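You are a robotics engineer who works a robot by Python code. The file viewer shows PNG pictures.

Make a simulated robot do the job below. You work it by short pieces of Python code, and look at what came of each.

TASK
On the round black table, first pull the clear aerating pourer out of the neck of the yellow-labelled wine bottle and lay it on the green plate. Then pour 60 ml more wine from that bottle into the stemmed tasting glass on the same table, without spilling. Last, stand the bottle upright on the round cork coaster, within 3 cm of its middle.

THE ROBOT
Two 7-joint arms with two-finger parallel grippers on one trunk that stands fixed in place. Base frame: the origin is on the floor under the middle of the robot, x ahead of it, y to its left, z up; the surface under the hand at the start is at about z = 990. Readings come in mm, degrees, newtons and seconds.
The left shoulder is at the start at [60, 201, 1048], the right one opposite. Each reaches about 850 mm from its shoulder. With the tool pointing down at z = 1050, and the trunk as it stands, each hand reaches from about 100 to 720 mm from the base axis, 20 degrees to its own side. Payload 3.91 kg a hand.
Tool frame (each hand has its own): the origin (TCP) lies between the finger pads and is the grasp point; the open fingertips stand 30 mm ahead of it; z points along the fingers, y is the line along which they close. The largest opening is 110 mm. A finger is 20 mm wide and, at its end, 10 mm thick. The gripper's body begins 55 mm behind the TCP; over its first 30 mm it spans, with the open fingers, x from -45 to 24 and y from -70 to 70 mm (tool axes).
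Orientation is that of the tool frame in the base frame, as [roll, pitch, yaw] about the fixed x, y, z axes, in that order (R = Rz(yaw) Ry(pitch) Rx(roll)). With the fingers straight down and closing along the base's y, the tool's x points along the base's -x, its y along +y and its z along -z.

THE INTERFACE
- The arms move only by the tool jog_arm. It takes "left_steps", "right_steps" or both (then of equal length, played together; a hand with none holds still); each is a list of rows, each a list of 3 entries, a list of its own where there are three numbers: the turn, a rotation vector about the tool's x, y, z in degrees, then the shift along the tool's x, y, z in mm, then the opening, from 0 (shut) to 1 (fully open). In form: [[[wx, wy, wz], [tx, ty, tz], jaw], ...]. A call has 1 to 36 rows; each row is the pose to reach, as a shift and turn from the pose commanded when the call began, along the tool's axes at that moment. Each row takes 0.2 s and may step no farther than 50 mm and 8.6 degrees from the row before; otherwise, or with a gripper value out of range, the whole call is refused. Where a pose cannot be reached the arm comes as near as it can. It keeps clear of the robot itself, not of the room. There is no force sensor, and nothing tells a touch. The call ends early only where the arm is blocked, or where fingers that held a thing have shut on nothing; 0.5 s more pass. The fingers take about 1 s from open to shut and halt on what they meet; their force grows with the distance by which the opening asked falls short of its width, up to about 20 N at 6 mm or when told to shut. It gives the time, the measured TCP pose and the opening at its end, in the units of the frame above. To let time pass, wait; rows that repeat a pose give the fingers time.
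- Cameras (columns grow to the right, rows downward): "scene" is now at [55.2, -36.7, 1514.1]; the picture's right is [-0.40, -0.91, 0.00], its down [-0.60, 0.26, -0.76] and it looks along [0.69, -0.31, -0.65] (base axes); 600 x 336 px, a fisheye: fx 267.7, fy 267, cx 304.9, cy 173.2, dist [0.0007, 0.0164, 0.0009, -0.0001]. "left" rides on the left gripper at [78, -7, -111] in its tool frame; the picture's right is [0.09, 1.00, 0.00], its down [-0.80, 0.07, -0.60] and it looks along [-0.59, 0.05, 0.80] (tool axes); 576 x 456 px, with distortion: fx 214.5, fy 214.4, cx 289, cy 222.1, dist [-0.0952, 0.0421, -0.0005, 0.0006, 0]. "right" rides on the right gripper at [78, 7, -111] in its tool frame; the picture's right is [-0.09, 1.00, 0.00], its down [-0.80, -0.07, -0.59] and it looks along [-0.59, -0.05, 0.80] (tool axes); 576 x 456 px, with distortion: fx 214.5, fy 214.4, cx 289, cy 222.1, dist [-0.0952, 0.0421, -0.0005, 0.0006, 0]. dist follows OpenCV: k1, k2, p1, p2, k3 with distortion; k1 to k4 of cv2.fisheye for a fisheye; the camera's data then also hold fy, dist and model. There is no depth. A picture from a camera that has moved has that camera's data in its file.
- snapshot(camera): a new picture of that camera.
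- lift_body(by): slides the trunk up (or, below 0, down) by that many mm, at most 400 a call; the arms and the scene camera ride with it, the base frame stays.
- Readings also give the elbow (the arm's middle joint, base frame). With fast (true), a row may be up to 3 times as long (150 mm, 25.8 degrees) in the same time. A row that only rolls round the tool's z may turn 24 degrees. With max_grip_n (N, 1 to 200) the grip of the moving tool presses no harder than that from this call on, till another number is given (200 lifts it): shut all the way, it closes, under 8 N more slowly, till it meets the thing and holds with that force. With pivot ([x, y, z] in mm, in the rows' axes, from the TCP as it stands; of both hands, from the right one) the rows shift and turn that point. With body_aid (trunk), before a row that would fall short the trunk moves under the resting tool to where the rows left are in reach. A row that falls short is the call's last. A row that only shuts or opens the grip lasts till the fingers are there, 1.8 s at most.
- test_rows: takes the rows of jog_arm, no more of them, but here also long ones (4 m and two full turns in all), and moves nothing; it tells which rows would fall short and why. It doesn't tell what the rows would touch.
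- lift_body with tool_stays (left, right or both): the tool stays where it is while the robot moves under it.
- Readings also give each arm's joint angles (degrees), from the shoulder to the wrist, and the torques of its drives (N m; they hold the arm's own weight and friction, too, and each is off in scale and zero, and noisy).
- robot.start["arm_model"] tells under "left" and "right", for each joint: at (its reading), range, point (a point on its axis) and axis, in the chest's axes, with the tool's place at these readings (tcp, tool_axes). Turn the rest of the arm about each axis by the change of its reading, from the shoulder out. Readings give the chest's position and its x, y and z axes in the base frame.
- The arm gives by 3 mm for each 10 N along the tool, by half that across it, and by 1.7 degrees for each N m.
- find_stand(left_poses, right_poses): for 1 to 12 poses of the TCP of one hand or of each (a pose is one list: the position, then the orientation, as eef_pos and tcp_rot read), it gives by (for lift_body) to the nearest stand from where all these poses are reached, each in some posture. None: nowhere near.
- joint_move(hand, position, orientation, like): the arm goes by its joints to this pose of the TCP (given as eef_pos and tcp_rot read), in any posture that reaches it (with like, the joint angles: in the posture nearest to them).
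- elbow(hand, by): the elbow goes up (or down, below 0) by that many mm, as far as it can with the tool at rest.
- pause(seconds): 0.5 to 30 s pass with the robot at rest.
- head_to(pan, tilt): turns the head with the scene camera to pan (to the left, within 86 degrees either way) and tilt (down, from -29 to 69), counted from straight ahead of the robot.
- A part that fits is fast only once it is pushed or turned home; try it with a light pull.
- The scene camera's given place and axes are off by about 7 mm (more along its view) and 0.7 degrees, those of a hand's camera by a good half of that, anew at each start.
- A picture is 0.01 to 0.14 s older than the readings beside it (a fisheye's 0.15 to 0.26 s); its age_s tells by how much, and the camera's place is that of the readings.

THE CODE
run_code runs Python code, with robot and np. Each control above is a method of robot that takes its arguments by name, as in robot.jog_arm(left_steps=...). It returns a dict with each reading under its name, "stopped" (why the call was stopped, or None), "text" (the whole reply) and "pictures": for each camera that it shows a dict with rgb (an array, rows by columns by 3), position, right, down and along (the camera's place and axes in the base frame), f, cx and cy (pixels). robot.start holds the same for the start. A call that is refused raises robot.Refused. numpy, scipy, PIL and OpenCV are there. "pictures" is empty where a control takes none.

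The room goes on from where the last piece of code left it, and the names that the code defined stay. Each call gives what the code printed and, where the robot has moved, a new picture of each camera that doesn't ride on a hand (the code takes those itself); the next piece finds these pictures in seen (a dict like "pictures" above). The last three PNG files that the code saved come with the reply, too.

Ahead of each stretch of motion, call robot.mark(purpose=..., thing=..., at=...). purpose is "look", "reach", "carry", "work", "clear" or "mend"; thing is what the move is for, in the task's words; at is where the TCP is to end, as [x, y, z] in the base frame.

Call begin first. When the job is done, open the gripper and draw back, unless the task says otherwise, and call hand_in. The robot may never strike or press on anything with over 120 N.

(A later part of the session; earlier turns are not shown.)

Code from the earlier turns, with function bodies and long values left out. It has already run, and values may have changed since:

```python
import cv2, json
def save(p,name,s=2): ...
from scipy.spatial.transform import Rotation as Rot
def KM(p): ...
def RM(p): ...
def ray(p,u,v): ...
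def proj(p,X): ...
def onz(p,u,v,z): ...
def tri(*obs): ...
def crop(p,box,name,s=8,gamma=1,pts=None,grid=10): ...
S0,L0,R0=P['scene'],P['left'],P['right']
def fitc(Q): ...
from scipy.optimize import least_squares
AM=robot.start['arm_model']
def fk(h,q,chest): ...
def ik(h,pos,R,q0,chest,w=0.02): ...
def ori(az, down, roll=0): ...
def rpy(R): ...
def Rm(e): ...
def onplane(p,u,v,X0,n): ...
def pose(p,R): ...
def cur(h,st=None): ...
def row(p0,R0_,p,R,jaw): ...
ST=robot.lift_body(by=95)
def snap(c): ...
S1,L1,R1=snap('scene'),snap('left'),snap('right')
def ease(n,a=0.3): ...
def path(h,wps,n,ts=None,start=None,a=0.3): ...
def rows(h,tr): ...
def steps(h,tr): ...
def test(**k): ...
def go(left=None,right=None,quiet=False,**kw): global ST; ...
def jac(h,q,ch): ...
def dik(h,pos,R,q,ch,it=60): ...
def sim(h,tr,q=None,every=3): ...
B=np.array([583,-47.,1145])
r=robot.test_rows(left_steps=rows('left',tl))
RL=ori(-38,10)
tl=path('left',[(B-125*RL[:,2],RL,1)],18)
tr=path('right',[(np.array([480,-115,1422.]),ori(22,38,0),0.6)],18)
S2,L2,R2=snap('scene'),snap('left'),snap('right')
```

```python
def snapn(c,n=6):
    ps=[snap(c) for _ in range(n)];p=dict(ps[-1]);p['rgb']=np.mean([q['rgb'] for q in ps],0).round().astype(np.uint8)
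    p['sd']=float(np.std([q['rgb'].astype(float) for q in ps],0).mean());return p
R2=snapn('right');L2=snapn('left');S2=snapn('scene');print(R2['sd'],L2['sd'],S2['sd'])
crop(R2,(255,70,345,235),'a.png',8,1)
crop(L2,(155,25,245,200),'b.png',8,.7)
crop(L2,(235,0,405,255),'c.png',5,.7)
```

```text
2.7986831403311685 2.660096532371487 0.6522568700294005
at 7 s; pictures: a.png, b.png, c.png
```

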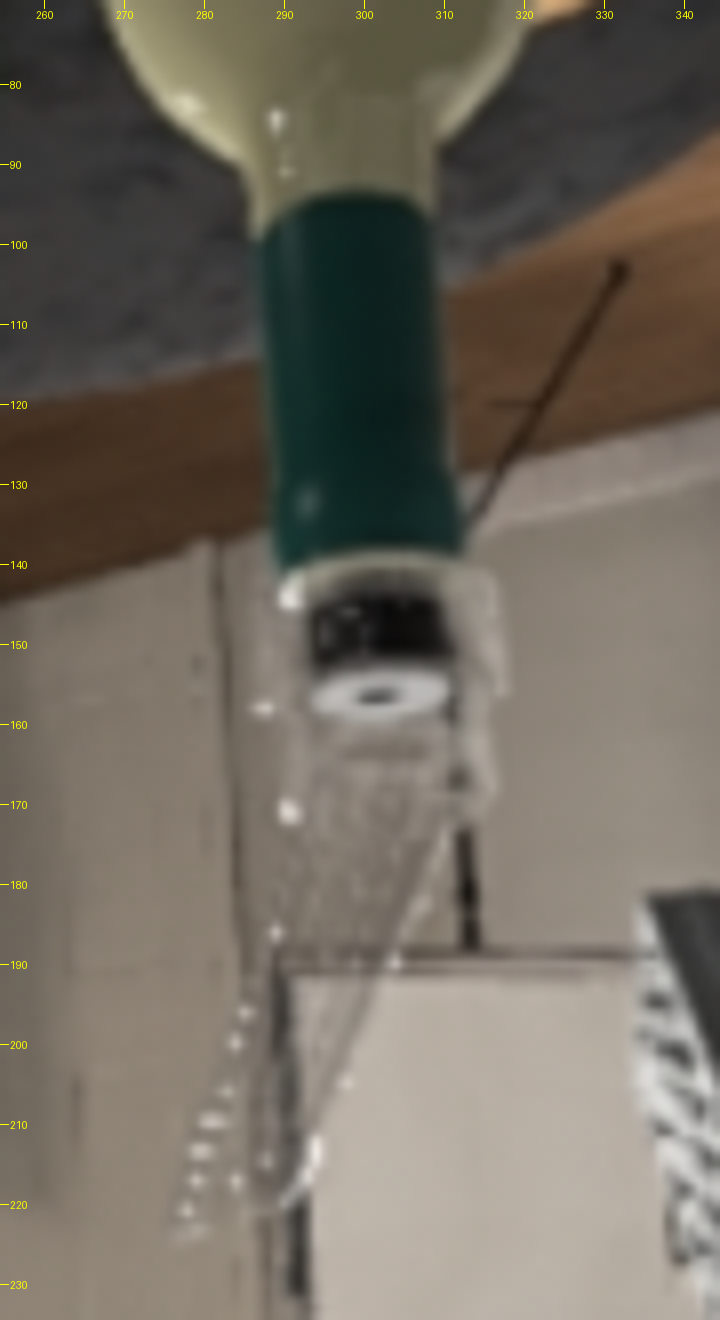

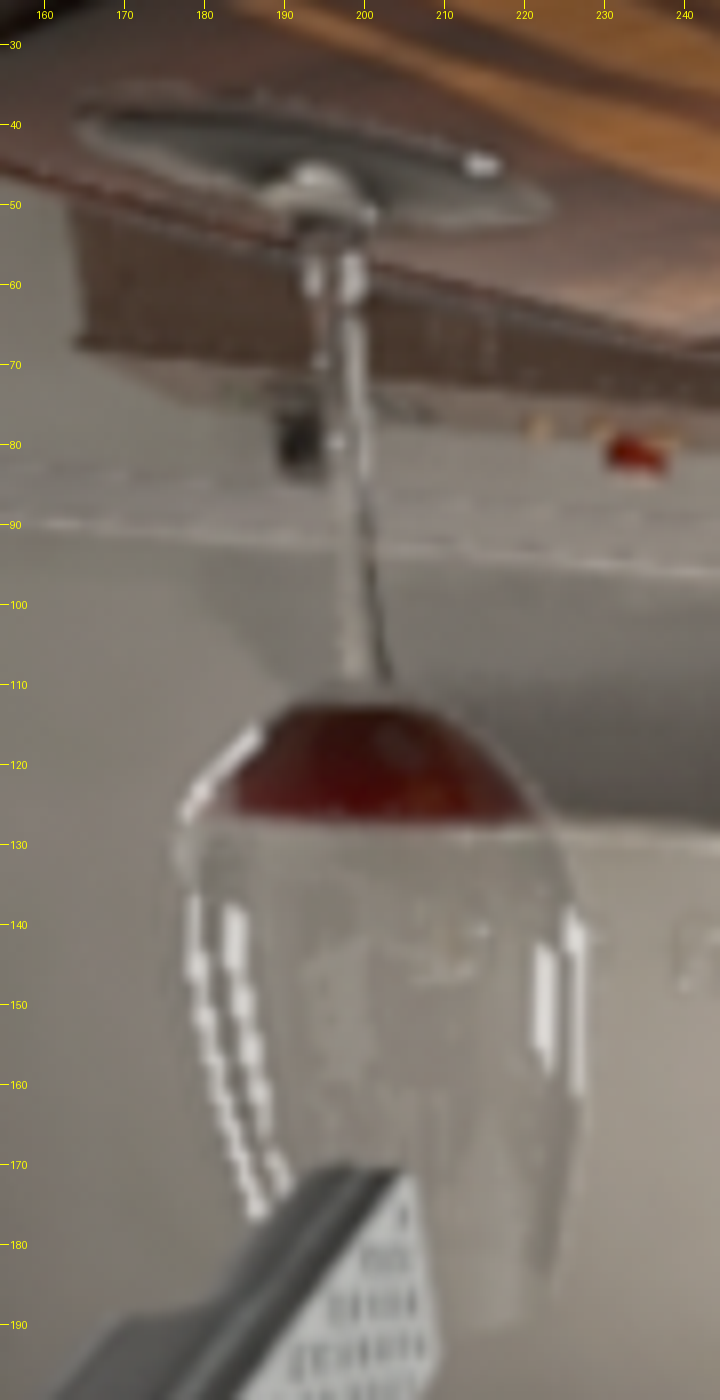

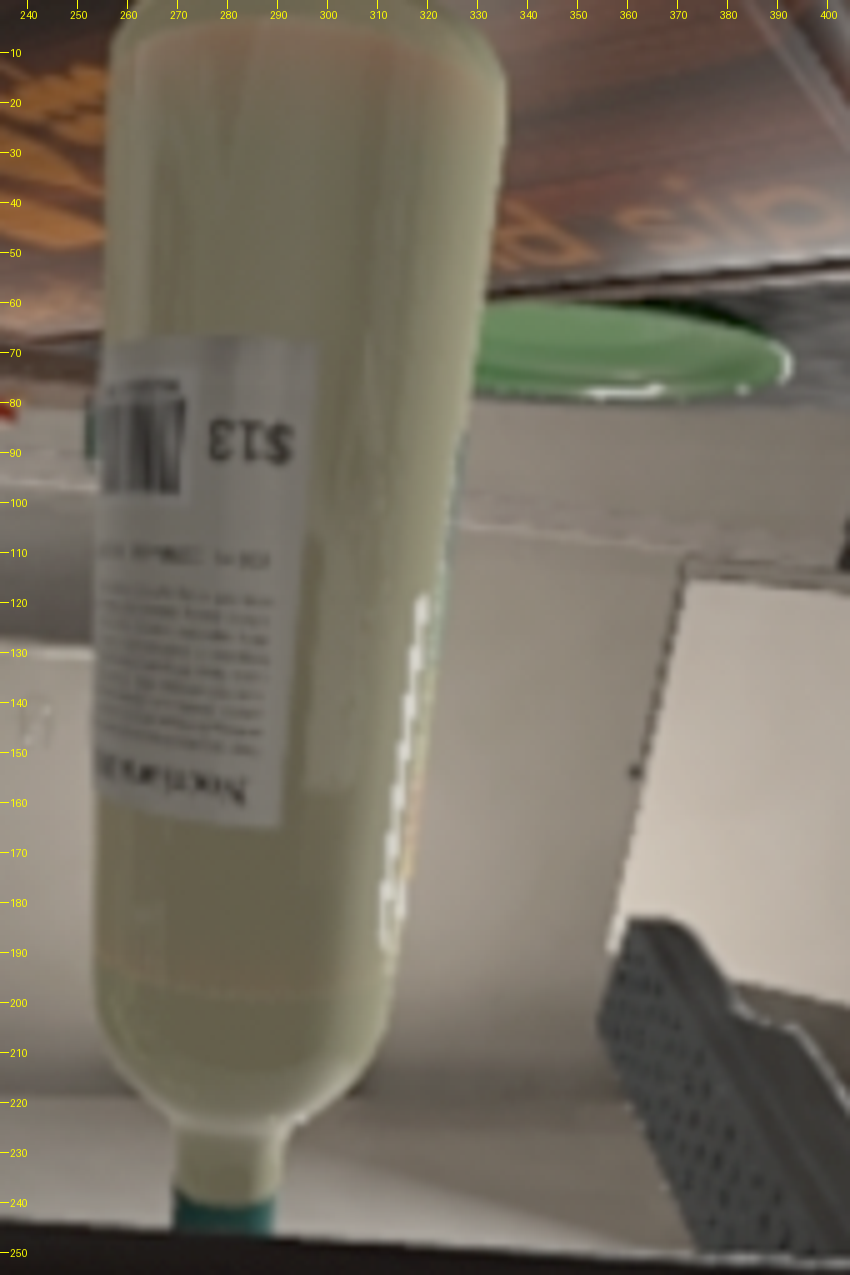

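```python
crop(R2,(30,0,350,125),'a.png',5,.7)
crop(L2,(105,0,576,90),'b.png',4,.6)
crop(S2,(255,110,335,205),'c.png',12,.7)
```

```text
at 7 s; pictures: a.png, b.png, c.png
```

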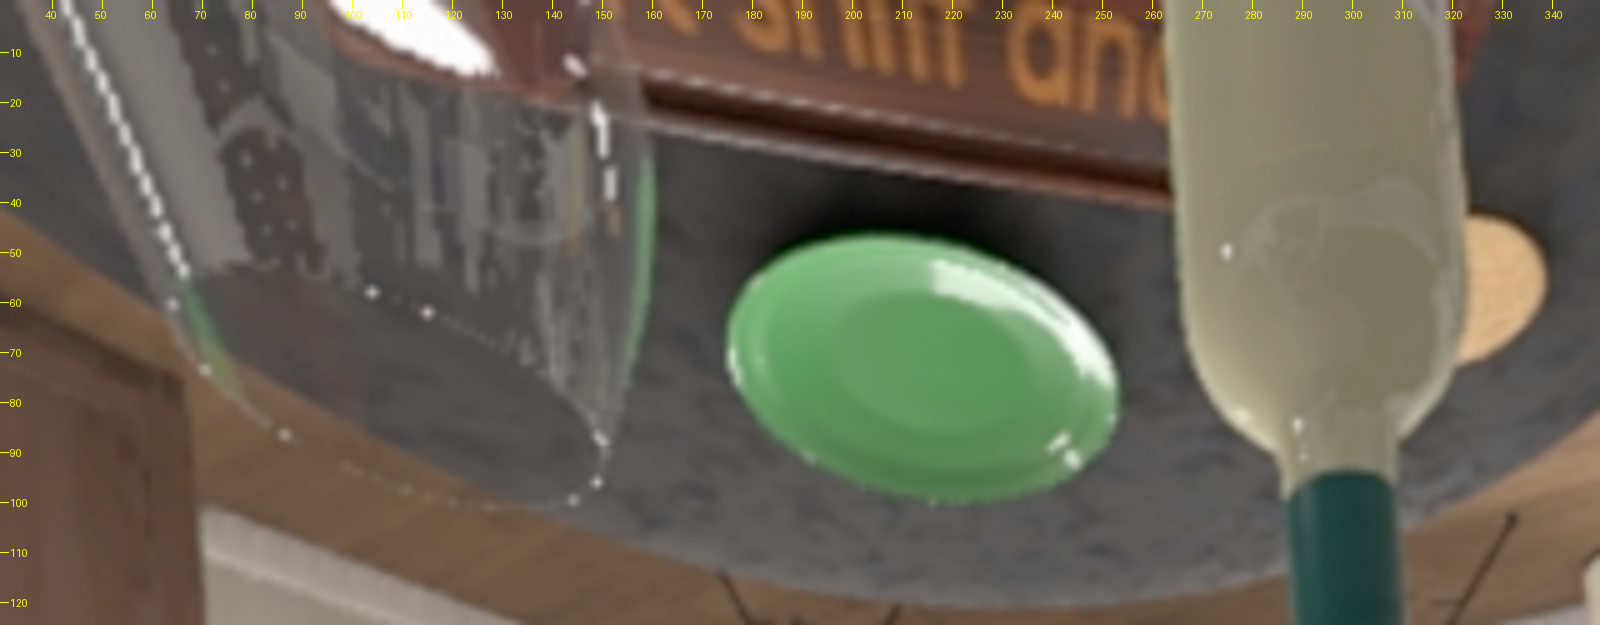

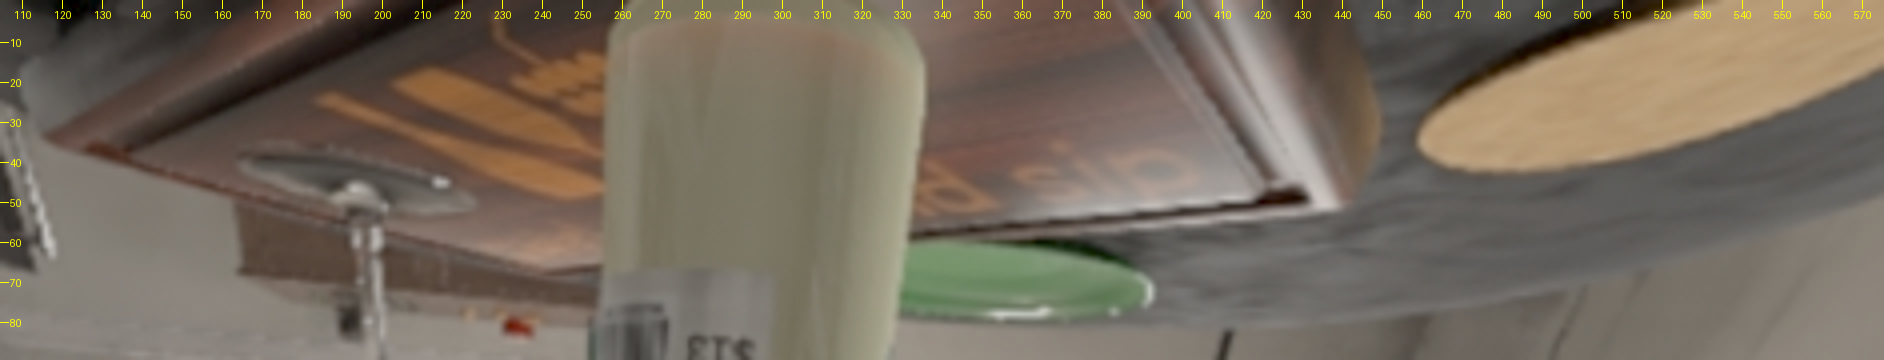

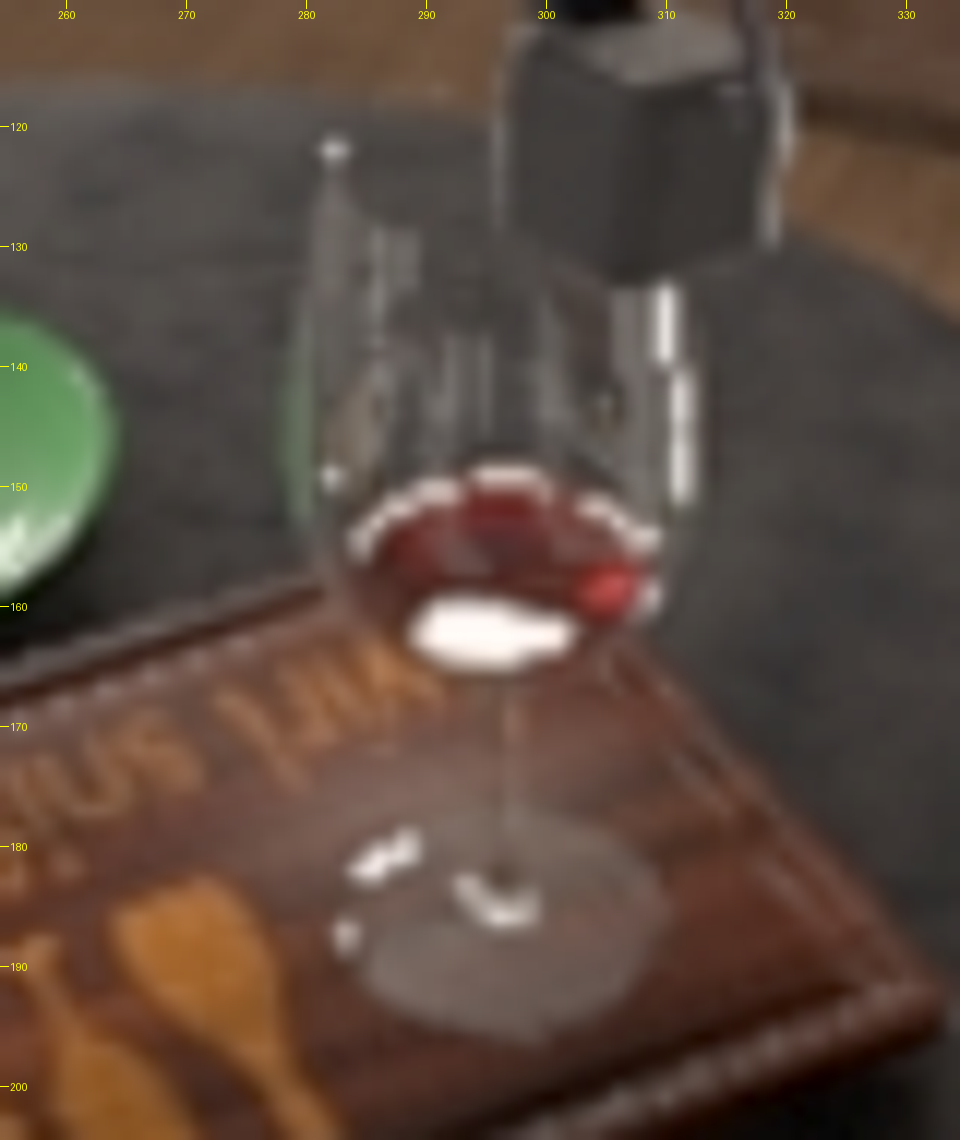

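```python
V=dict(S0=S0,S1=S1,S2=S2,L0=L0,L1=L1,L2=L2,R0=R0,R1=R1,R2=R2)
def adj(p,m,e=np.zeros(6)):
    M=RM(p);q=dict(p);q['position']=p['position']+M.T@m[:3]+e[:3]
    M2=cv2.Rodrigues(np.radians(m[3:]+e[3:]))[0]@M
    q['right'],q['down'],q['along']=M2;return q
PTS={'stem':dict(S0=(248,193),L0=(103.5,201),R0=(354,213.5),S1=(253,215.5),L1=(135.5,177.5),R1=(343,188),L2=(229,6)),
'c1':dict(L0=(83,205),R0=(331,221),L1=(117.5,180.5),R1=(324,194),L2=(208,16.5)),
'c2':dict(L0=(70,205),R0=(318,222),L1=(107,180.7),R1=(312.7,194.8),L2=(202,20.5)),
'ca':dict(L0=(46,202),R0=(296.5,222.5),L1=(89,178.3),R1=(295,195.7),L2=(183,24.5),S1=(283.5,205)),
'cb':dict(L0=(55,202.5),R0=(305.3,221.8),L1=(96,178.5),R1=(303,195.2),L2=(187,22.3),S1=(278.3,206.7)),
'gt':dict(S0=(241,171.5),R0=(347.5,252),S1=(245.5,195.3),R1=(338.5,223.5)),
'f2':dict(R1=(324.5,250.5),R2=(220,17)),'f1':dict(R1=(319.5,251),R2=(211,15.5)),'n2':dict(R1=(351,248),R2=(255.5,23)),'n1':dict(R1=(344,249),R2=(245.5,21.5))}
CIR={'plate':([920,-150,1015,95],dict(R2=[(175,68),(180,56),(192,48),(205,46),(222,48.5),(240,57.5),(250,68),(253.3,79),(249,90),(237,97.5),(222,100),(205,98),(190,91.5),(179,81)],S1=[(264,145),(260,138.5),(252,135),(243,134.2),(232,136.3),(223,141),(240,164.5),(250,161.5),(259,155.5)],S0=[(262,125),(240,113.7),(235,143),(250,139),(255,116.5)],L2=[(393,72),(385,77.8),(365,79.5),(345,79),(332,77.5)])),
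'coaster':([810,118,1000,50],dict(L2=[(459,34),(463,39.5),(480,42.5),(500,41),(530,35),(560,24.5),(575,18),(470,23.5),(490,14.5),(510,7.5),(535,.5)],R2=[(338.7,55),(335,46.5),(327,42.5),(335,65),(323,72)],S1=[(164.5,191),(168,183),(180,177),(189,179),(191.8,185),(187,193),(174,198.5),(167,196.5)],S0=[(155.5,170),(184,163),(173,156.3),(166,176.7),(161,161),(179,172)])),
'foot':([606,-260,1033,40],dict(R1=[(249.5,219),(255,208.5),(268,203.5),(282,208),(288.3,219),(284,229.5),(257,230.5)],R0=[(243,247),(250,236),(264,231.3),(280,236),(288.3,248)],L1=[(47,190),(52,184),(62,183),(78,189),(90,200),(93.5,210),(86,215),(70,212.5),(52,200)],L2=[(164,40),(223.5,50),(187,37.3),(205,41),(212,53),(175,45.5)],S2=[(282.5,187.5),(310.3,185),(297,176.7),(297,196)]))}
CYL={'body':dict(L2=[(255.7,40),(254.5,80),(253.3,130),(253.2,180),(334.5,35),(330,68),(323.5,120),(315,180)],R2=[(262.5,5),(263.5,30),(265,50),(320.5,10),(322.5,40)],R1=[(349,213),(355,228),(363,248)],L0=[(100,225),(60,258),(20,290)],L1=[(135,192),(110,216)],S1=[(207.5,177),(215,200),(220,213),(238.5,175),(242,192),(245,207)]),
'neck':dict(R2=[(286.8,105),(288.2,125),(309.3,105),(310.7,125)],L2=[(269.2,243),(289.3,243)],L1=[(55,292),(35,310)],S1=[(208,138),(219.8,136)],S0=[(199.8,99),(212.2,97)])}
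_c={}
def rayc(v,uv):
    k=(v,tuple(uv))
    if k not in _c:_c[k]=RM(V[v])@ray(V[v],*uv)
    return _c[k]
def solveBA():
    global MT,VA,BA
    names=list(V);x0={}
    for c in 'SLR':x0['m'+c]=np.zeros(6)
    for v in names:x0['e'+v]=np.zeros(6)
    for k,o in PTS.items():x0[k]=np.mean([onz(V[v],*uv,1030) for v,uv in o.items()],0)[:2]
    x0['zb']=np.array([1030.]);x0['bot']=np.array([585,-48,37,14.])
    for k,(c,o) in CIR.items():x0[k]=np.array(c,float)
    ix={};n=0
    for k,v in x0.items():ix[k]=slice(n,n+len(v));n+=len(v)
    def f(x,rep=False):
        g=lambda k:x[ix[k]];r={}
        r['mS']=g('mS')/[5,5,9,.5,.5,.5];r['mL']=g('mL')/[3,3,5,.3,.3,.3];r['mR']=g('mR')/[3,3,5,.3,.3,.3]
        A={}
        for v in names:
            r['e'+v]=g('e'+v)/[.8,.8,.8,.1,.1,.1];a=adj(V[v],g('m'+v[0]),g('e'+v));A[v]=(a['position'],np.array([a['right'],a['down'],a['along']]))
        for k,o in PTS.items():
            X=np.r_[g(k),g('zb')];rr=[]
            for v,uv in o.items():
                d=A[v][1]@(X-A[v][0]);rr+=list((d/np.linalg.norm(d)-rayc(v,uv))*V[v]['f']/.5)
            r[k]=np.array(rr)
        for k,(c,o) in CIR.items():
            c=g(k)
            for v,uvs in o.items():
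                D=np.array([rayc(v,uv) for uv in uvs])@A[v][1];t=(c[2]-A[v][0][2])/D[:,2];Q=A[v][0]+D*t[:,None]
                w=Q[:,:2]-c[:2];rad=np.linalg.norm(w,axis=1);nn=w/rad[:,None]
                gr=np.sqrt(1+((nn*D[:,:2]).sum(1)/D[:,2])**2)
                r[k+v]=(rad-c[3])/gr/t*V[v]['f']/.5
        for i,(k,o) in enumerate(CYL.items()):
            b=g('bot')
            for v,uvs in o.items():
                D=np.array([rayc(v,uv) for uv in uvs])@A[v][1];hh=np.linalg.norm(D[:,:2],axis=1);w=b[:2]-A[v][0][:2]
                r[k+v]=(np.abs(D[:,0]*w[1]-D[:,1]*w[0])/hh-b[2+i])/(np.linalg.norm(w)/hh)*V[v]['f']/.5
        if rep: print({k:round(float(np.sqrt(np.mean(v**2))),1) for k,v in r.items()})
        return np.concatenate(list(r.values()))
    s=least_squares(f,np.concatenate(list(x0.values())),loss='soft_l1',f_scale=2,x_scale='jac');f(s.x,True)
    sd=np.sqrt(np.diag(np.linalg.inv(s.jac.T@s.jac)))
    BA={k:s.x[i] for k,i in ix.items()}
    for k in ['mS','mL','mR','zb','bot']+list(CIR):print(k,np.round(BA[k],2).tolist(),sd[ix[k]])
    MT={c:BA['m'+c] for c in 'SLR'};VA={v:adj(V[v],MT[v[0]],BA['e'+v]) for v in names}
solveBA()
for h,v in (('left','L0'),('right','R0')):
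    p,R=cur(h,robot.start);X=[p+R@np.array([x,y,30]) for y in(-55,55) for x in(10,-10)]
    print(proj(V[v],X).tolist(),'\n',proj(VA[v],X).round(1).tolist())
```

```text
{'mS': 0.6, 'mL': 1.4, 'mR': 0.4, 'eS0': 0.2, 'eS1': 0.2, 'eS2': 0.0, 'eL0': 0.3, 'eL1': 0.3, 'eL2': 0.3, 'eR0': 0.1, 'eR1': 0.2, 'eR2': 0.2, 'stem': 0.8, 'c1': 1.4, 'c2': 0.4, 'ca': 0.6, 'cb': 0.6, 'gt': 0.3, 'f2': 0.5, 'f1': 0.7, 'n2': 0.2, 'n1': 0.4, 'plateR2': 0.5, 'plateS1': 0.8, 'plateS0': 0.9, 'plateL2': 0.2, 'coasterL2': 0.5, 'coasterR2': 0.5, 'coasterS1': 0.7, 'coasterS0': 0.7, 'footR1': 0.6, 'footR0': 0.6, 'footL1': 0.6, 'footL2': 0.9, 'footS2': 0.4, 'bodyL2': 0.6, 'bodyR2': 0.8, 'bodyR1': 0.4, 'bodyL0': 0.6, 'bodyL1': 1.2, 'bodyS1': 0.8, 'neckR2': 0.4, 'neckL2': 0.3, 'neckL1': 0.2, 'neckS1': 0.4, 'neckS0': 0.9}
mS [4.32, -2.42, 4.52, 0.39, -0.15, 0.16] [2.8 3.2 4.1 0.2 0.2 0.2]
mL [2.33, 0.09, 0.54, 0.9, -0.33, -0.14] [2.2 1.8 1.5 0.2 0.2 0.1]
mR [-1.55, -1.54, -2.13, 0.13, -0.11, 0.04] [2.2 1.8 1.6 0.2 0.2 0.1]
zb [1025.71] [1.9]
bot [591.31, -53.59, 37.89, 14.18] [2.  2.2 0.3 0.3]
plate [914.85, -143.35, 1012.15, 100.45] [4.8 3.  3.3 1. ]
coaster [808.57, 112.48, 994.66, 52.32] [4.3 2.9 2.8 0.7]
foot [619.22, -264.25, 1026.49, 42.93] [2.  2.9 2.1 0.4]
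[[214.13386459453386, 175.2477697988516], [216.92862654189247, 198.91190080422462], [361.8737249221435, 187.14013323038796], [354.89596717974837, 209.26168341310228]] 
 [[209.6, 172.2], [212.8, 196.0], [358.2, 183.8], [351.3, 206.0]]
[[212.74930279782427, 190.7516782962403], [220.11478723749525, 213.11874837010748], [363.98044758841917, 178.23354506941672], [361.0917406519945, 202.23500085441]] 
 [[215.3, 192.7], [222.4, 214.6], [364.6, 180.5], [361.7, 204.0]]
at 7 s; pictures: none, as the robot has not moved
```

```python
def sil(p,uv,c):
    d=ray(p,*uv);o=p['position'];t=((np.array(c[:2])-o[:2])@d[:2])/(d[:2]@d[:2]);X=o+t*d
    return round(float(np.linalg.norm(X[:2]-c[:2])),1),round(float(X[2]),1)
def oncyl(p,uv,c,r):
    d=ray(p,*uv);o=p['position'];w=o[:2]-c[:2];a=d[:2]@d[:2];b=w@d[:2];t=(-b-np.sqrt(b*b-a*(w@w-r*r)))/a;return o+t*d
bc=BA['bot'][:2];gc=BA['foot'][:2]
print('L2',[sil(VA['L2'],uv,bc) for uv in [(253.3,195),(254.2,204),(257.5,211),(262,217),(268,222.5),(269.7,227),(269.5,235),(312.7,199),(310.5,208),(306,215),(300,220.5),(293,225),(290.7,230),(257,6),(335.5,15)]])
print('R2',[sil(VA['R2'],uv,bc) for uv in [(288.3,131),(288.5,139),(312.3,133),(312.7,138),(316.7,142),(318.3,155),(315.5,158),(316.5,169),(285.5,144),(286,158),(289.3,171),(302,156.3)]])
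print('foil',oncyl(VA['R2'],(298,93.5),bc,14.2),oncyl(VA['R2'],(301,138.3),bc,15),oncyl(VA['L2'],(279,240.5),bc,14.2),'rubber',oncyl(VA['R2'],(301,143),bc,10),oncyl(VA['R2'],(302,153),bc,10))
print('level',oncyl(VA['L2'],(283,198.3),bc,35),oncyl(VA['S1'],(222,171),bc,35),oncyl(VA['L0'],(40,308.5),bc,35))
# spout axis from planes
def plane(p,a,b):
    n=np.cross(ray(p,*a),ray(p,*b));return n/np.linalg.norm(n),p['position']
pl=[plane(VA['R2'],(300.8,175),(287,213)),plane(VA['S0'],(201.2,64),(209.5,38)),plane(VA['S1'],(209.7,106),(215.7,84))]
N=np.array([n for n,_ in pl]);ax=np.linalg.svd(N)[2][-1];print('axis',ax*100)
for z in [1355,1360,1380,1400,1420]:
    b=np.array([n@o-n[2]*z for n,o in pl]);xy=np.linalg.lstsq(N[:,:2],b,rcond=None)[0];print(z,xy,N[:,:2]@xy-b)
print('tip',tri((VA['R2'],276.5,224),(VA['S1'],222,76)),tri((VA['R2'],290.5,219),(VA['S1'],212.7,81),(VA['S0'],206,35)))
rim=[(64,60),(71,73.3),(87,86.5),(111,97.5),(130,101),(144,99.5),(149,96),(150,87),(135,72),(115,62),(104,58),(80,53)]
for z in [1250,1255,1260,1265,1270]: print(z,fitc([onz(VA['R2'],*uv,z) for uv in rim]))
print('glass',[sil(VA['L2'],uv,gc) for uv in [(200,112.3),(188,116),(183.5,125.5),(221.5,127),(215,117),(209,113.5),(176,131),(225,130),(228,142),(227.5,160),(225,178),(222,189)]])
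```

```text
L2 [(36.9, 1207.2), (35.7, 1219.4), (31.3, 1229.4), (25.3, 1238.2), (17.0, 1246.5), (14.4, 1253.4), (14.2, 1266.1), (38.2, 1206.2), (37.1, 1218.8), (32.6, 1229.7), (25.6, 1239.2), (17.0, 1247.5), (14.6, 1255.7), (36.6, 1025.5), (35.7, 1025.4)]
R2 [(15.0, 1304.0), (15.5, 1314.6), (15.2, 1309.9), (15.2, 1316.5), (19.8, 1322.4), (20.4, 1339.4), (16.6, 1342.7), (16.7, 1356.8), (19.7, 1321.0), (20.4, 1339.3), (17.4, 1356.2), (0.1, 1338.6)]
foil [ 577.9  -58.3 1263.5] [ 577.4  -59.3 1321.3] [ 579.7  -45.5 1265.5] rubber [ 582.2  -57.7 1325.2] [ 582.1  -57.4 1337.8]
level [ 563.6  -32.3 1197.1] [ 556.3  -52.9 1211.6] [ 560.2  -37.6 1212.8]
axis [  0.8 -42.1  90.7]
1355 [591.1 -53.5] [-0.2  1.3 -1.1]
1360 [591.1 -55.9] [-0.2  1.2 -1. ]
1380 [591.3 -65.2] [-0.1  0.9 -0.8]
1400 [591.5 -74.4] [-0.1  0.6 -0.5]
1420 [591.7 -83.7] [-0.   0.3 -0.3]
tip (array([ 592.2,  -94.1, 1423.2]), [1.9, 1.9]) (array([ 593.8,  -74.5, 1418.2]), [1.5, 0.6, 2.0])
1250 (array([ 619.6, -263.7]), np.float64(34.7), np.float64(0.3))
1255 (array([ 611.9, -260.9]), np.float64(33.7), np.float64(0.29))
1260 (array([ 604.2, -258. ]), np.float64(32.7), np.float64(0.28))
1265 (array([ 596.5, -255.1]), np.float64(31.8), np.float64(0.28))
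1270 (array([ 588.9, -252.3]), np.float64(30.8), np.float64(0.27))
glass [(1.1, 1120.3), (21.1, 1127.2), (29.9, 1142.7), (34.1, 1142.7), (23.6, 1126.6), (13.7, 1121.4), (42.8, 1151.8), (40.1, 1147.6), (44.8, 1168.5), (42.8, 1202.0), (36.7, 1237.8), (29.7, 1260.9)]
at 7 s; pictures: none, as the robot has not moved
```

```python
ZB=1025.7
sp=np.array([0.004,-0.4226,0.9063]);sp/=np.linalg.norm(sp);sp0=np.array([591.3,-53.6,1355.])
GP=sp0+47*sp;al=np.radians(38)
back=np.array([-1,0,0.]);back-=sp*(back@sp);back/=np.linalg.norm(back)
zt=-(np.cos(al)*sp+np.sin(al)*back);yt=np.cross(back,sp);yt*=np.sign(yt[1]);RG=np.c_[np.cross(yt,zt),yt,zt]
TG=GP-10*zt;print(TG,rpy(RG))
B=np.array([591.3,-53.6,1138.])
tl=path('left',[(B,RL,1)],10)
tr=path('right',[(TG-42*zt+np.array([-12,0,-10]),RG,.55),(TG,RG,.5)],10,ts=[0,.7,1])
test(left=tl,right=tr);ql=sim('left',tl,every=10);qr=sim('right',tr,every=1)
up=path('right',[(TG+[0,0,62],RG,0)],10,start=tr[-1]);qr=sim('right',up,qr,5)
def handpts(p,R,w=20):
    X=[[x,y,z] for x in(-10,10) for y in(-w/2-12,w/2+12) for z in(30,0,-30)]+[[x,y,z] for x in(-24,24) for y in(-70,-35,0,35,70) for z in(-55,-100)]+[[-47,y,z] for y in(-20,20) for z in(-55,-95)]+[[x,y,z] for x,z in((110,-117),(95,-98),(61,-124),(76,-143)) for y in(-28,28)]
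    return p+np.array(X,float)@R.T
def dcyl(X,c,r,z0,z1):
    X=np.atleast_2d(X);a=np.linalg.norm(X[:,:2]-np.array(c[:2]),axis=1)-r;b=np.maximum(z0-X[:,2],X[:,2]-z1)
    return np.where((a>0)|(b>0),np.hypot(np.maximum(a,0),np.maximum(b,0)),np.maximum(a,b))
def armclear(pts,p,R,cyl):
    seg=np.r_[np.linspace(pts[3],pts[5],12),np.linspace(pts[5],p-100*R[:,2],5)]
    return round(float(dcyl(seg,*cyl).min()-50)),round(float(dcyl(handpts(p,R),*cyl).min()))
GL=(gc,45,1026,1251)
for az in [-5,0,5]:
  for roll in [175,-175]:
    Rp=ori(az,38,roll);Tp=np.array([845,-135,1031.])
    mid=ori(8,35,100 if roll>0 else -70)
    t=path('right',[([715,-105,1370],mid,0),([825,-132,1150],ori(az,36,roll-np.sign(roll)*8),0),(Tp,Rp,0)],36,start=up[-1])
    print(az,roll);sim('right',t,qr,12)
```

```text
[ 585.4  -76.8 1404.8] [149.5  33.7 161.9]
{'left': (np.float64(17.4), np.float64(0.0)), 'right': (np.float64(18.1), np.float64(7.4))}
every row is in reach
9 [ 591.3  -53.6 1138. ] q [-17.2  42.9   3.3 105.1 -20.1 -36.8  -7.8] e 0.0 0.0 elb [ 279.3  222.6 1399.3] wr [ 432.2   70.7 1173.6]
0 [ 482.5 -114.1 1422.4] q [-11.3   1.8  20.4  81.9 -23.9  55.3   8.5] e 0.0 0.0 elb [  69.9 -315.2 1461.1] wr [ 333.9 -174.6 1549.9]
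1 [ 489.9 -111.6 1423.3] q [-11.7   3.8  20.4  79.2 -24.   57.3  12.9] e 0.0 0.0 elb [  81.7 -312.6 1461.4] wr [ 344.5 -172.4 1554.3]
2 [ 500.8 -107.7 1424.1] q [-12.3   6.9  20.3  75.3 -23.8  60.1  19. ] e 0.0 0.0 elb [  99.  -308.3 1461.2] wr [ 360.4 -169.6 1560. ]
3 [ 513.  -103.4 1424.6] q [-13.   10.1  19.9  70.9 -23.3  62.9  25. ] e 0.0 0.0 elb [ 117.4 -302.8 1460.2] wr [ 378.  -167.  1565.1]
4 [ 526.   -98.7 1424.8] q [-13.7  13.4  19.4  66.6 -22.6  65.3  30.1] e 0.0 0.0 elb [ 135.5 -296.6 1458.3] wr [ 395.8 -164.5 1568.8]
5 [ 539.6  -93.8 1424.8] q [-14.4  16.6  19.   62.3 -22.3  67.2  33.5] e 0.0 0.0 elb [ 153.  -289.8 1455.6] wr [ 412.9 -161.6 1571.1]
6 [ 553.9  -88.5 1423.8] q [-15.   19.6  18.7  58.7 -22.5  68.3  34.9] e 0.0 0.0 elb [ 168.9 -282.8 1452.3] wr [ 428.8 -157.3 1570.9]
7 [ 569.1  -82.9 1415.9] q [-15.2  22.1  18.5  57.  -23.   67.4  34.7] e 0.0 0.0 elb [ 182.2 -277.4 1448.7] wr [ 443.9 -151.6 1563. ]
8 [ 580.9  -78.5 1407.7] q [-15.2  23.9  18.3  56.2 -23.5  66.3  34.3] e 0.0 0.0 elb [ 191.9 -273.5 1445.6] wr [ 455.5 -147.  1554.7]
9 [ 585.4  -76.8 1404.8] q [-15.2  24.7  18.3  55.8 -23.6  65.9  34.2] e 0.0 0.0 elb [ 195.6 -271.9 1444.4] wr [ 459.8 -145.3 1551.6]
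4 [ 585.4  -76.8 1435.8] q [-17.7  27.1  18.3  46.6 -24.6  72.7  33.3] e 0.0 0.0 elb [ 206.3 -260.3 1441.9] wr [ 459.8 -145.3 1582.7]
9 [ 585.4  -76.8 1466.8] q [-21.1  30.9  18.1  34.9 -26.1  80.5  31.8] e 0.0 0.0 elb [ 221.6 -242.1 1437. ] wr [ 459.8 -145.3 1613.6]
-5 175
11 [ 670.1  -94.8 1416.3] q [-19.9  34.4   7.8  42.2 -27.3  58.9  79.7] e 0.0 0.0 elb [ 239.3 -235.8 1427.4] wr [ 513.4 -139.2 1540.9]
23 [ 786.7 -123.4 1256.8] q [-21.7  53.1 -16.8  41.6 -24.7  36.7 168.3] e 0.0 0.0 elb [ 310.7 -177.1 1368.3] wr [ 616.8 -117.1 1371.4]
35 [ 845. -135. 1031.] q [-21.2  90.4 -85.9  28.9  68.8  33.3 172. ] e 0.0 0.3 elb [ 375.1  -85.9 1183. ] wr [ 684.1 -120.9 1157.2]
-5 -175
11 [ 667.4  -94.3 1418.9] q [-17.6  36.4  18.3  39.2 -39.6  64.6 -19.4] e 0.0 0.0 elb [ 250.7 -237.6 1419.6] wr [ 512.3 -127.1 1548.9]
23 [ 780.9 -122.  1269.5] q [  -9.1   52.5   20.3   40.1  -59.1   46.7 -103.5] e 0.0 0.0 elb [ 324.4 -231.8 1351.2] wr [ 613.4 -120.2 1387.8]
35 [ 845. -135. 1031.] q [  -3.3   78.1   16.8   28.9  -68.6   33.3 -134.3] e 0.0 0.0 elb [ 390.  -207.2 1215.7] wr [ 684.  -120.8 1157.2]
0 175
11 [ 667.9  -94.3 1418.7] q [-20.1  34.    7.8  42.6 -27.7  58.8  79.1] e 0.0 0.0 elb [ 237.2 -236.1 1428.6] wr [ 510.6 -138.2 1542.7]
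23 [ 786.3 -123.2 1257.3] q [-19.6  52.2 -13.2  41.7 -22.8  36.4 162.1] e 0.0 0.0 elb [ 311.2 -188.3 1368.6] wr [ 617.2 -127.6 1373.1]
35 [ 845. -135. 1031.] q [-16.9  81.  -47.9  30.5  30.4  25.3 172. ] e 0.0 0.0 elb [ 379.3 -128.1 1226.2] wr [ 683.5 -134.9 1157.2]
0 -175
11 [ 668.8  -94.6 1417.4] q [-17.8  36.9  18.1  38.5 -39.8  65.3 -20.1] e 0.0 0.0 elb [ 252.9 -235.6 1418.3] wr [ 514.4 -126.1 1548.6]
23 [ 781.2 -122.1 1269. ] q [  -7.1   51.8   22.6   41.7  -58.    44.3 -107.6] e 0.0 0.0 elb [ 323.2 -241.9 1351. ] wr [ 612.5 -130.2 1385.1]
35 [ 845. -135. 1031.] q [  -1.    77.2   20.8   30.5  -66.7   31.  -142.3] e 0.0 0.0 elb [ 389.4 -221.6 1215.6] wr [ 683.4 -134.9 1157.2]
5 175
11 [ 665.7  -93.9 1421. ] q [-20.4  33.6   7.8  43.  -28.1  58.6  78.7] e 0.0 0.0 elb [ 235.  -236.4 1429.9] wr [ 507.8 -137.2 1544.3]
23 [ 785.9 -123.1 1257.9] q [-17.4  51.6  -9.5  41.5 -20.8  36.7 155.7] e 0.0 0.0 elb [ 312.4 -199.1 1367.7] wr [ 618.2 -137.9 1374.9]
35 [ 845. -135. 1031.] q [-10.9  76.9 -24.1  31.    6.   23.3 172. ] e 0.0 0.0 elb [ 383.1 -169.  1236.8] wr [ 684.1 -149.  1157.2]
5 -175
11 [ 670.3  -94.9 1415.9] q [-18.   37.5  17.9  37.7 -40.   65.9 -20.9] e 0.0 0.0 elb [ 255.1 -233.6 1417. ] wr [ 516.6 -125.1 1548.1]
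23 [ 781.6 -122.2 1268.5] q [  -5.    51.4   25.2   42.9  -56.5   42.3 -112.3] e 0.0 0.0 elb [ 322.7 -252.  1349.4] wr [ 612.2 -140.4 1382.5]
35 [ 845. -135. 1031.] q [   1.5   77.1   25.8   31.   -64.1   29.8 -152.1] e 0.0 0.0 elb [ 389.2 -235.2 1211.6] wr [ 684.  -149.  1157.2]
at 7 s; pictures: scene
```

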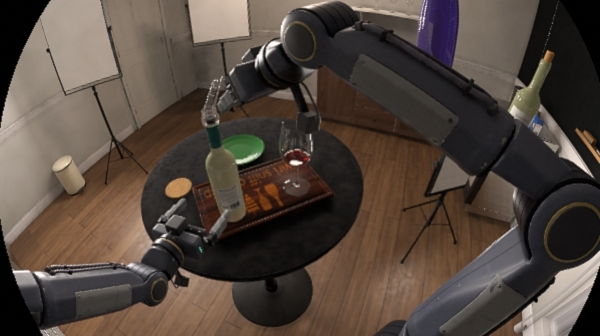

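```python
robot.mark(purpose='reach',thing='yellow-labelled wine bottle (left hand) and its clear aerating pourer (right hand)',at=[float(x) for x in TG])
go(tl,tr)
def cam(c,n=5): return adj(snapn(c,n),MT[c[0].upper()])
S3,L3,R3=cam('scene',2),cam('left'),cam('right')
line=[sp0+s*sp for s in range(0,73,6)]
crop(R3,(190,60,400,300),'a.png',5,1,pts=line)
ring=[[bc[0]+37.9*np.cos(a),bc[1]+37.9*np.sin(a),1138] for a in np.linspace(0,6.28,40)]
crop(L3,(130,0,450,300),'b.png',4,.7,pts=ring)
crop(S3,(150,30,350,260),'c.png',5,.7)
```

```text
left at [ 590.7  -54.3 1138.6] err [-0.6 -0.7  0.6] [0.11, -0.09, 0.09] w 110.1 q [-17.5, 42.4, 3.4, 105.8, -18.9, -37.2, -8.9] tq [-5.04, -13.98, 2.93, -4.94, -0.07, -1.11, 0.01] elbow [275.7, 222.8, 1399.4]
right at [ 583.5  -77.  1406.6] err [-1.9 -0.2  1.8] [0.23, -0.27, -0.17] w 54.2 q [-15.4, 23.7, 18.2, 56.7, -23.5, 65.5, 34.5] tq [-4.87, -11.16, 2.04, -7.12, 0.04, -0.91, 0.13] elbow [191.9, -272.8, 1446.7]
t 9.1 stopped None chest [1.4, 0.6, 1143.4]
at 9 s; pictures: scene, a.png, b.png, c.png
```

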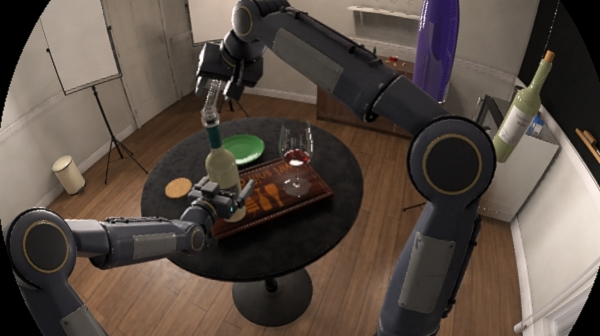

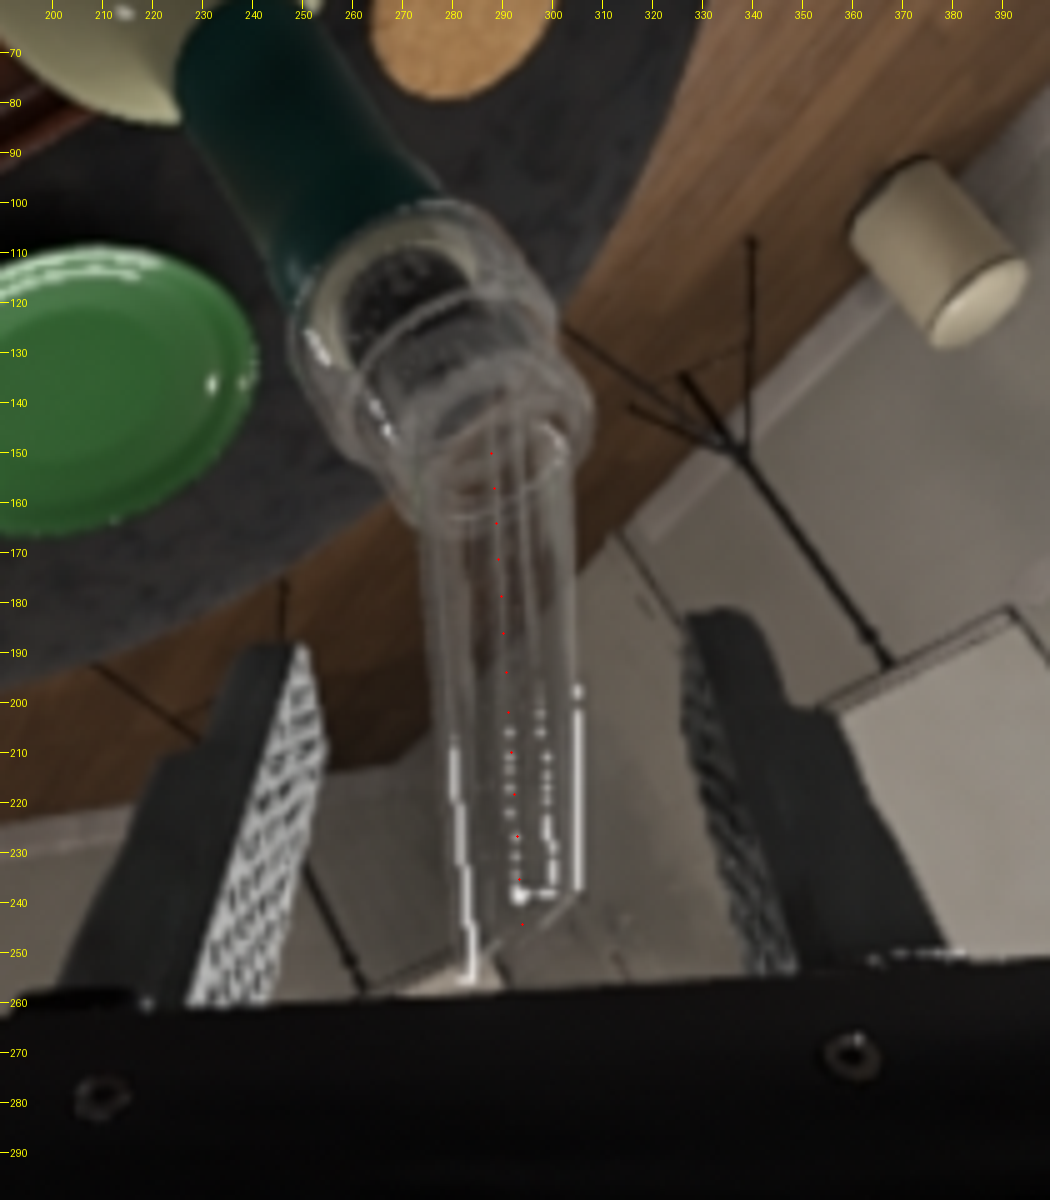

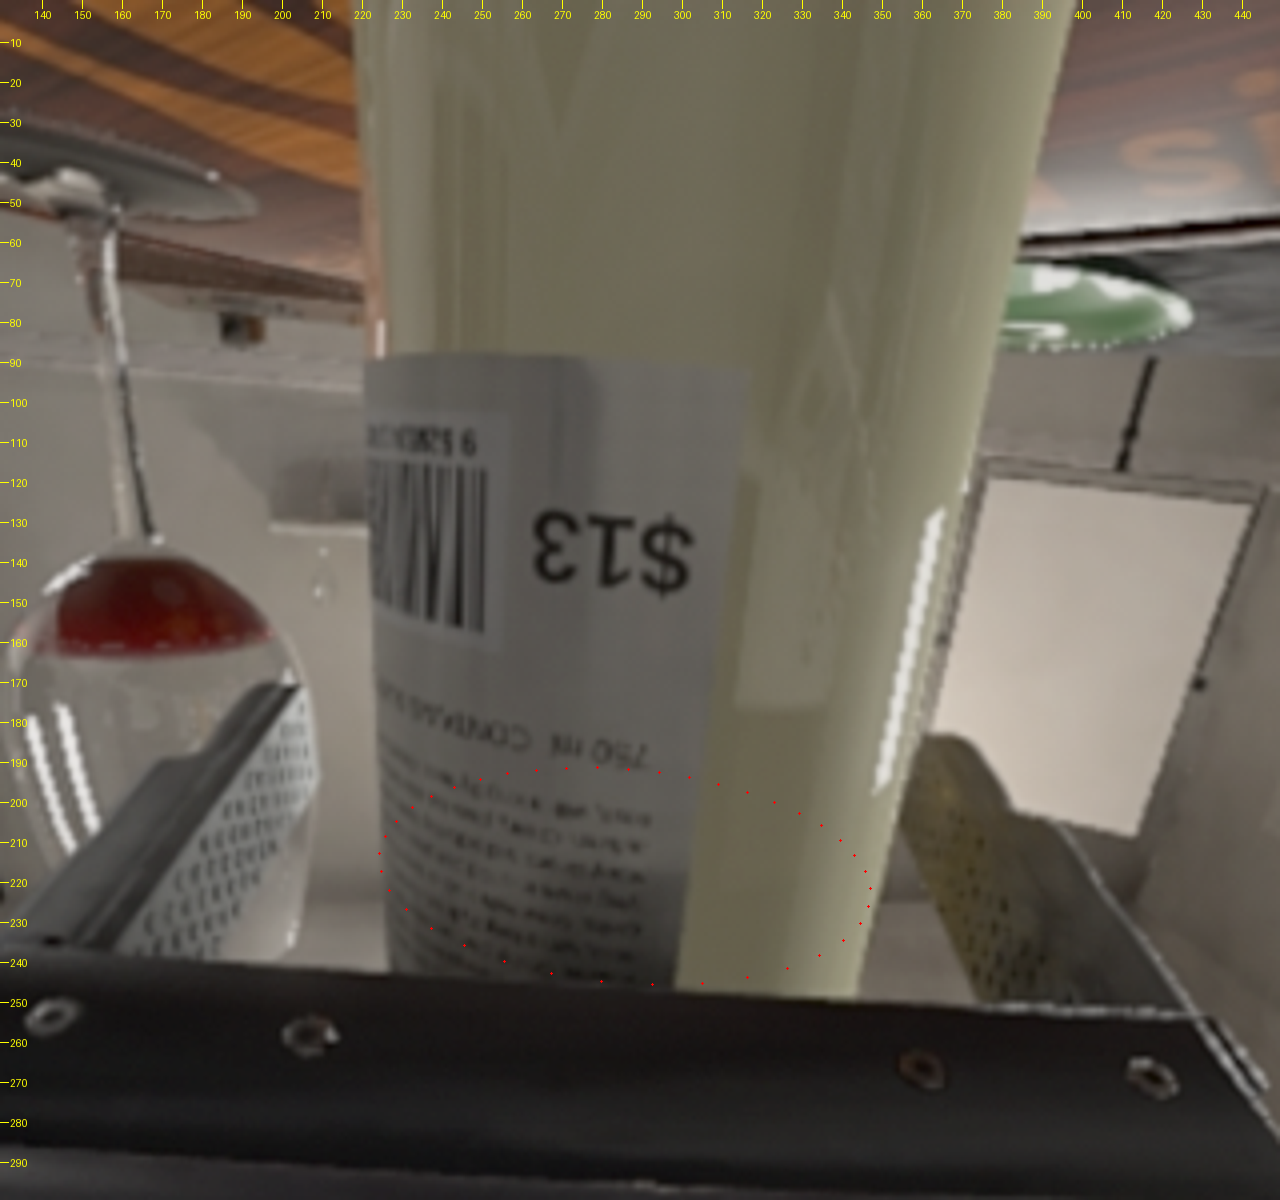

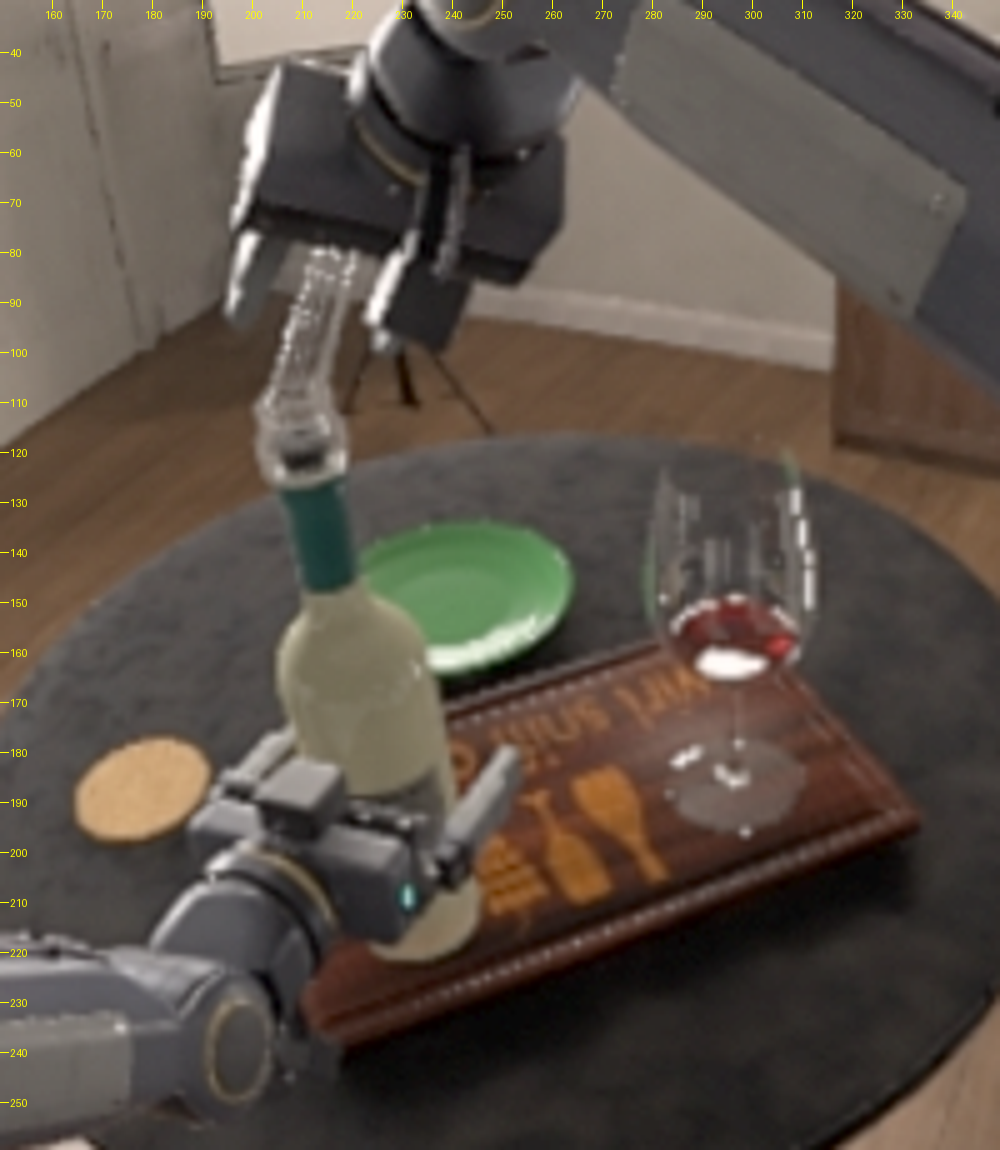

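```python
B2=B+1.5*RL[:,1];TG2=TG+2*zt
robot.mark(purpose='reach',thing='yellow-labelled wine bottle (left hand) and its clear aerating pourer (right hand)',at=[float(x) for x in TG2])
go([(B2,RL,.85),(B2,RL,0),(B2,RL,0)],[(TG2,RG,.42),(TG2,RG,0),(TG2,RG,0)])
S4,L4,R4=cam('scene',2),cam('left'),cam('right')
ST4=ST
crop(R4,(190,60,400,300),'a.png',4,1,pts=line)
crop(L4,(130,0,450,300),'b.png',3,.7,pts=ring)
```

```text
left at [ 592.5  -51.6 1140.5] err [0.3 0.8 2.5] [0.05, -0.04, 0.19] w 73.6 q [-17.1, 42.2, 3.5, 105.6, -19.5, -36.6, -8.5] tq [-6.65, -13.92, 3.75, -4.48, -0.28, -1.14, -0.05] elbow [276.0, 224.8, 1400.4]
right at [ 586.4  -75.7 1405. ] err [-0.2  0.4  1.7] [0.26, -0.17, -0.07] w 19.4 q [-15.5, 24.0, 18.1, 56.6, -23.5, 65.4, 34.6] tq [-4.4, -11.0, 1.1, -5.86, -0.07, -0.79, 0.13] elbow [192.4, -274.0, 1445.0]
t 10.4 stopped None chest [1.6, 0.8, 1143.4]
at 10 s; pictures: scene, a.png, b.png
```

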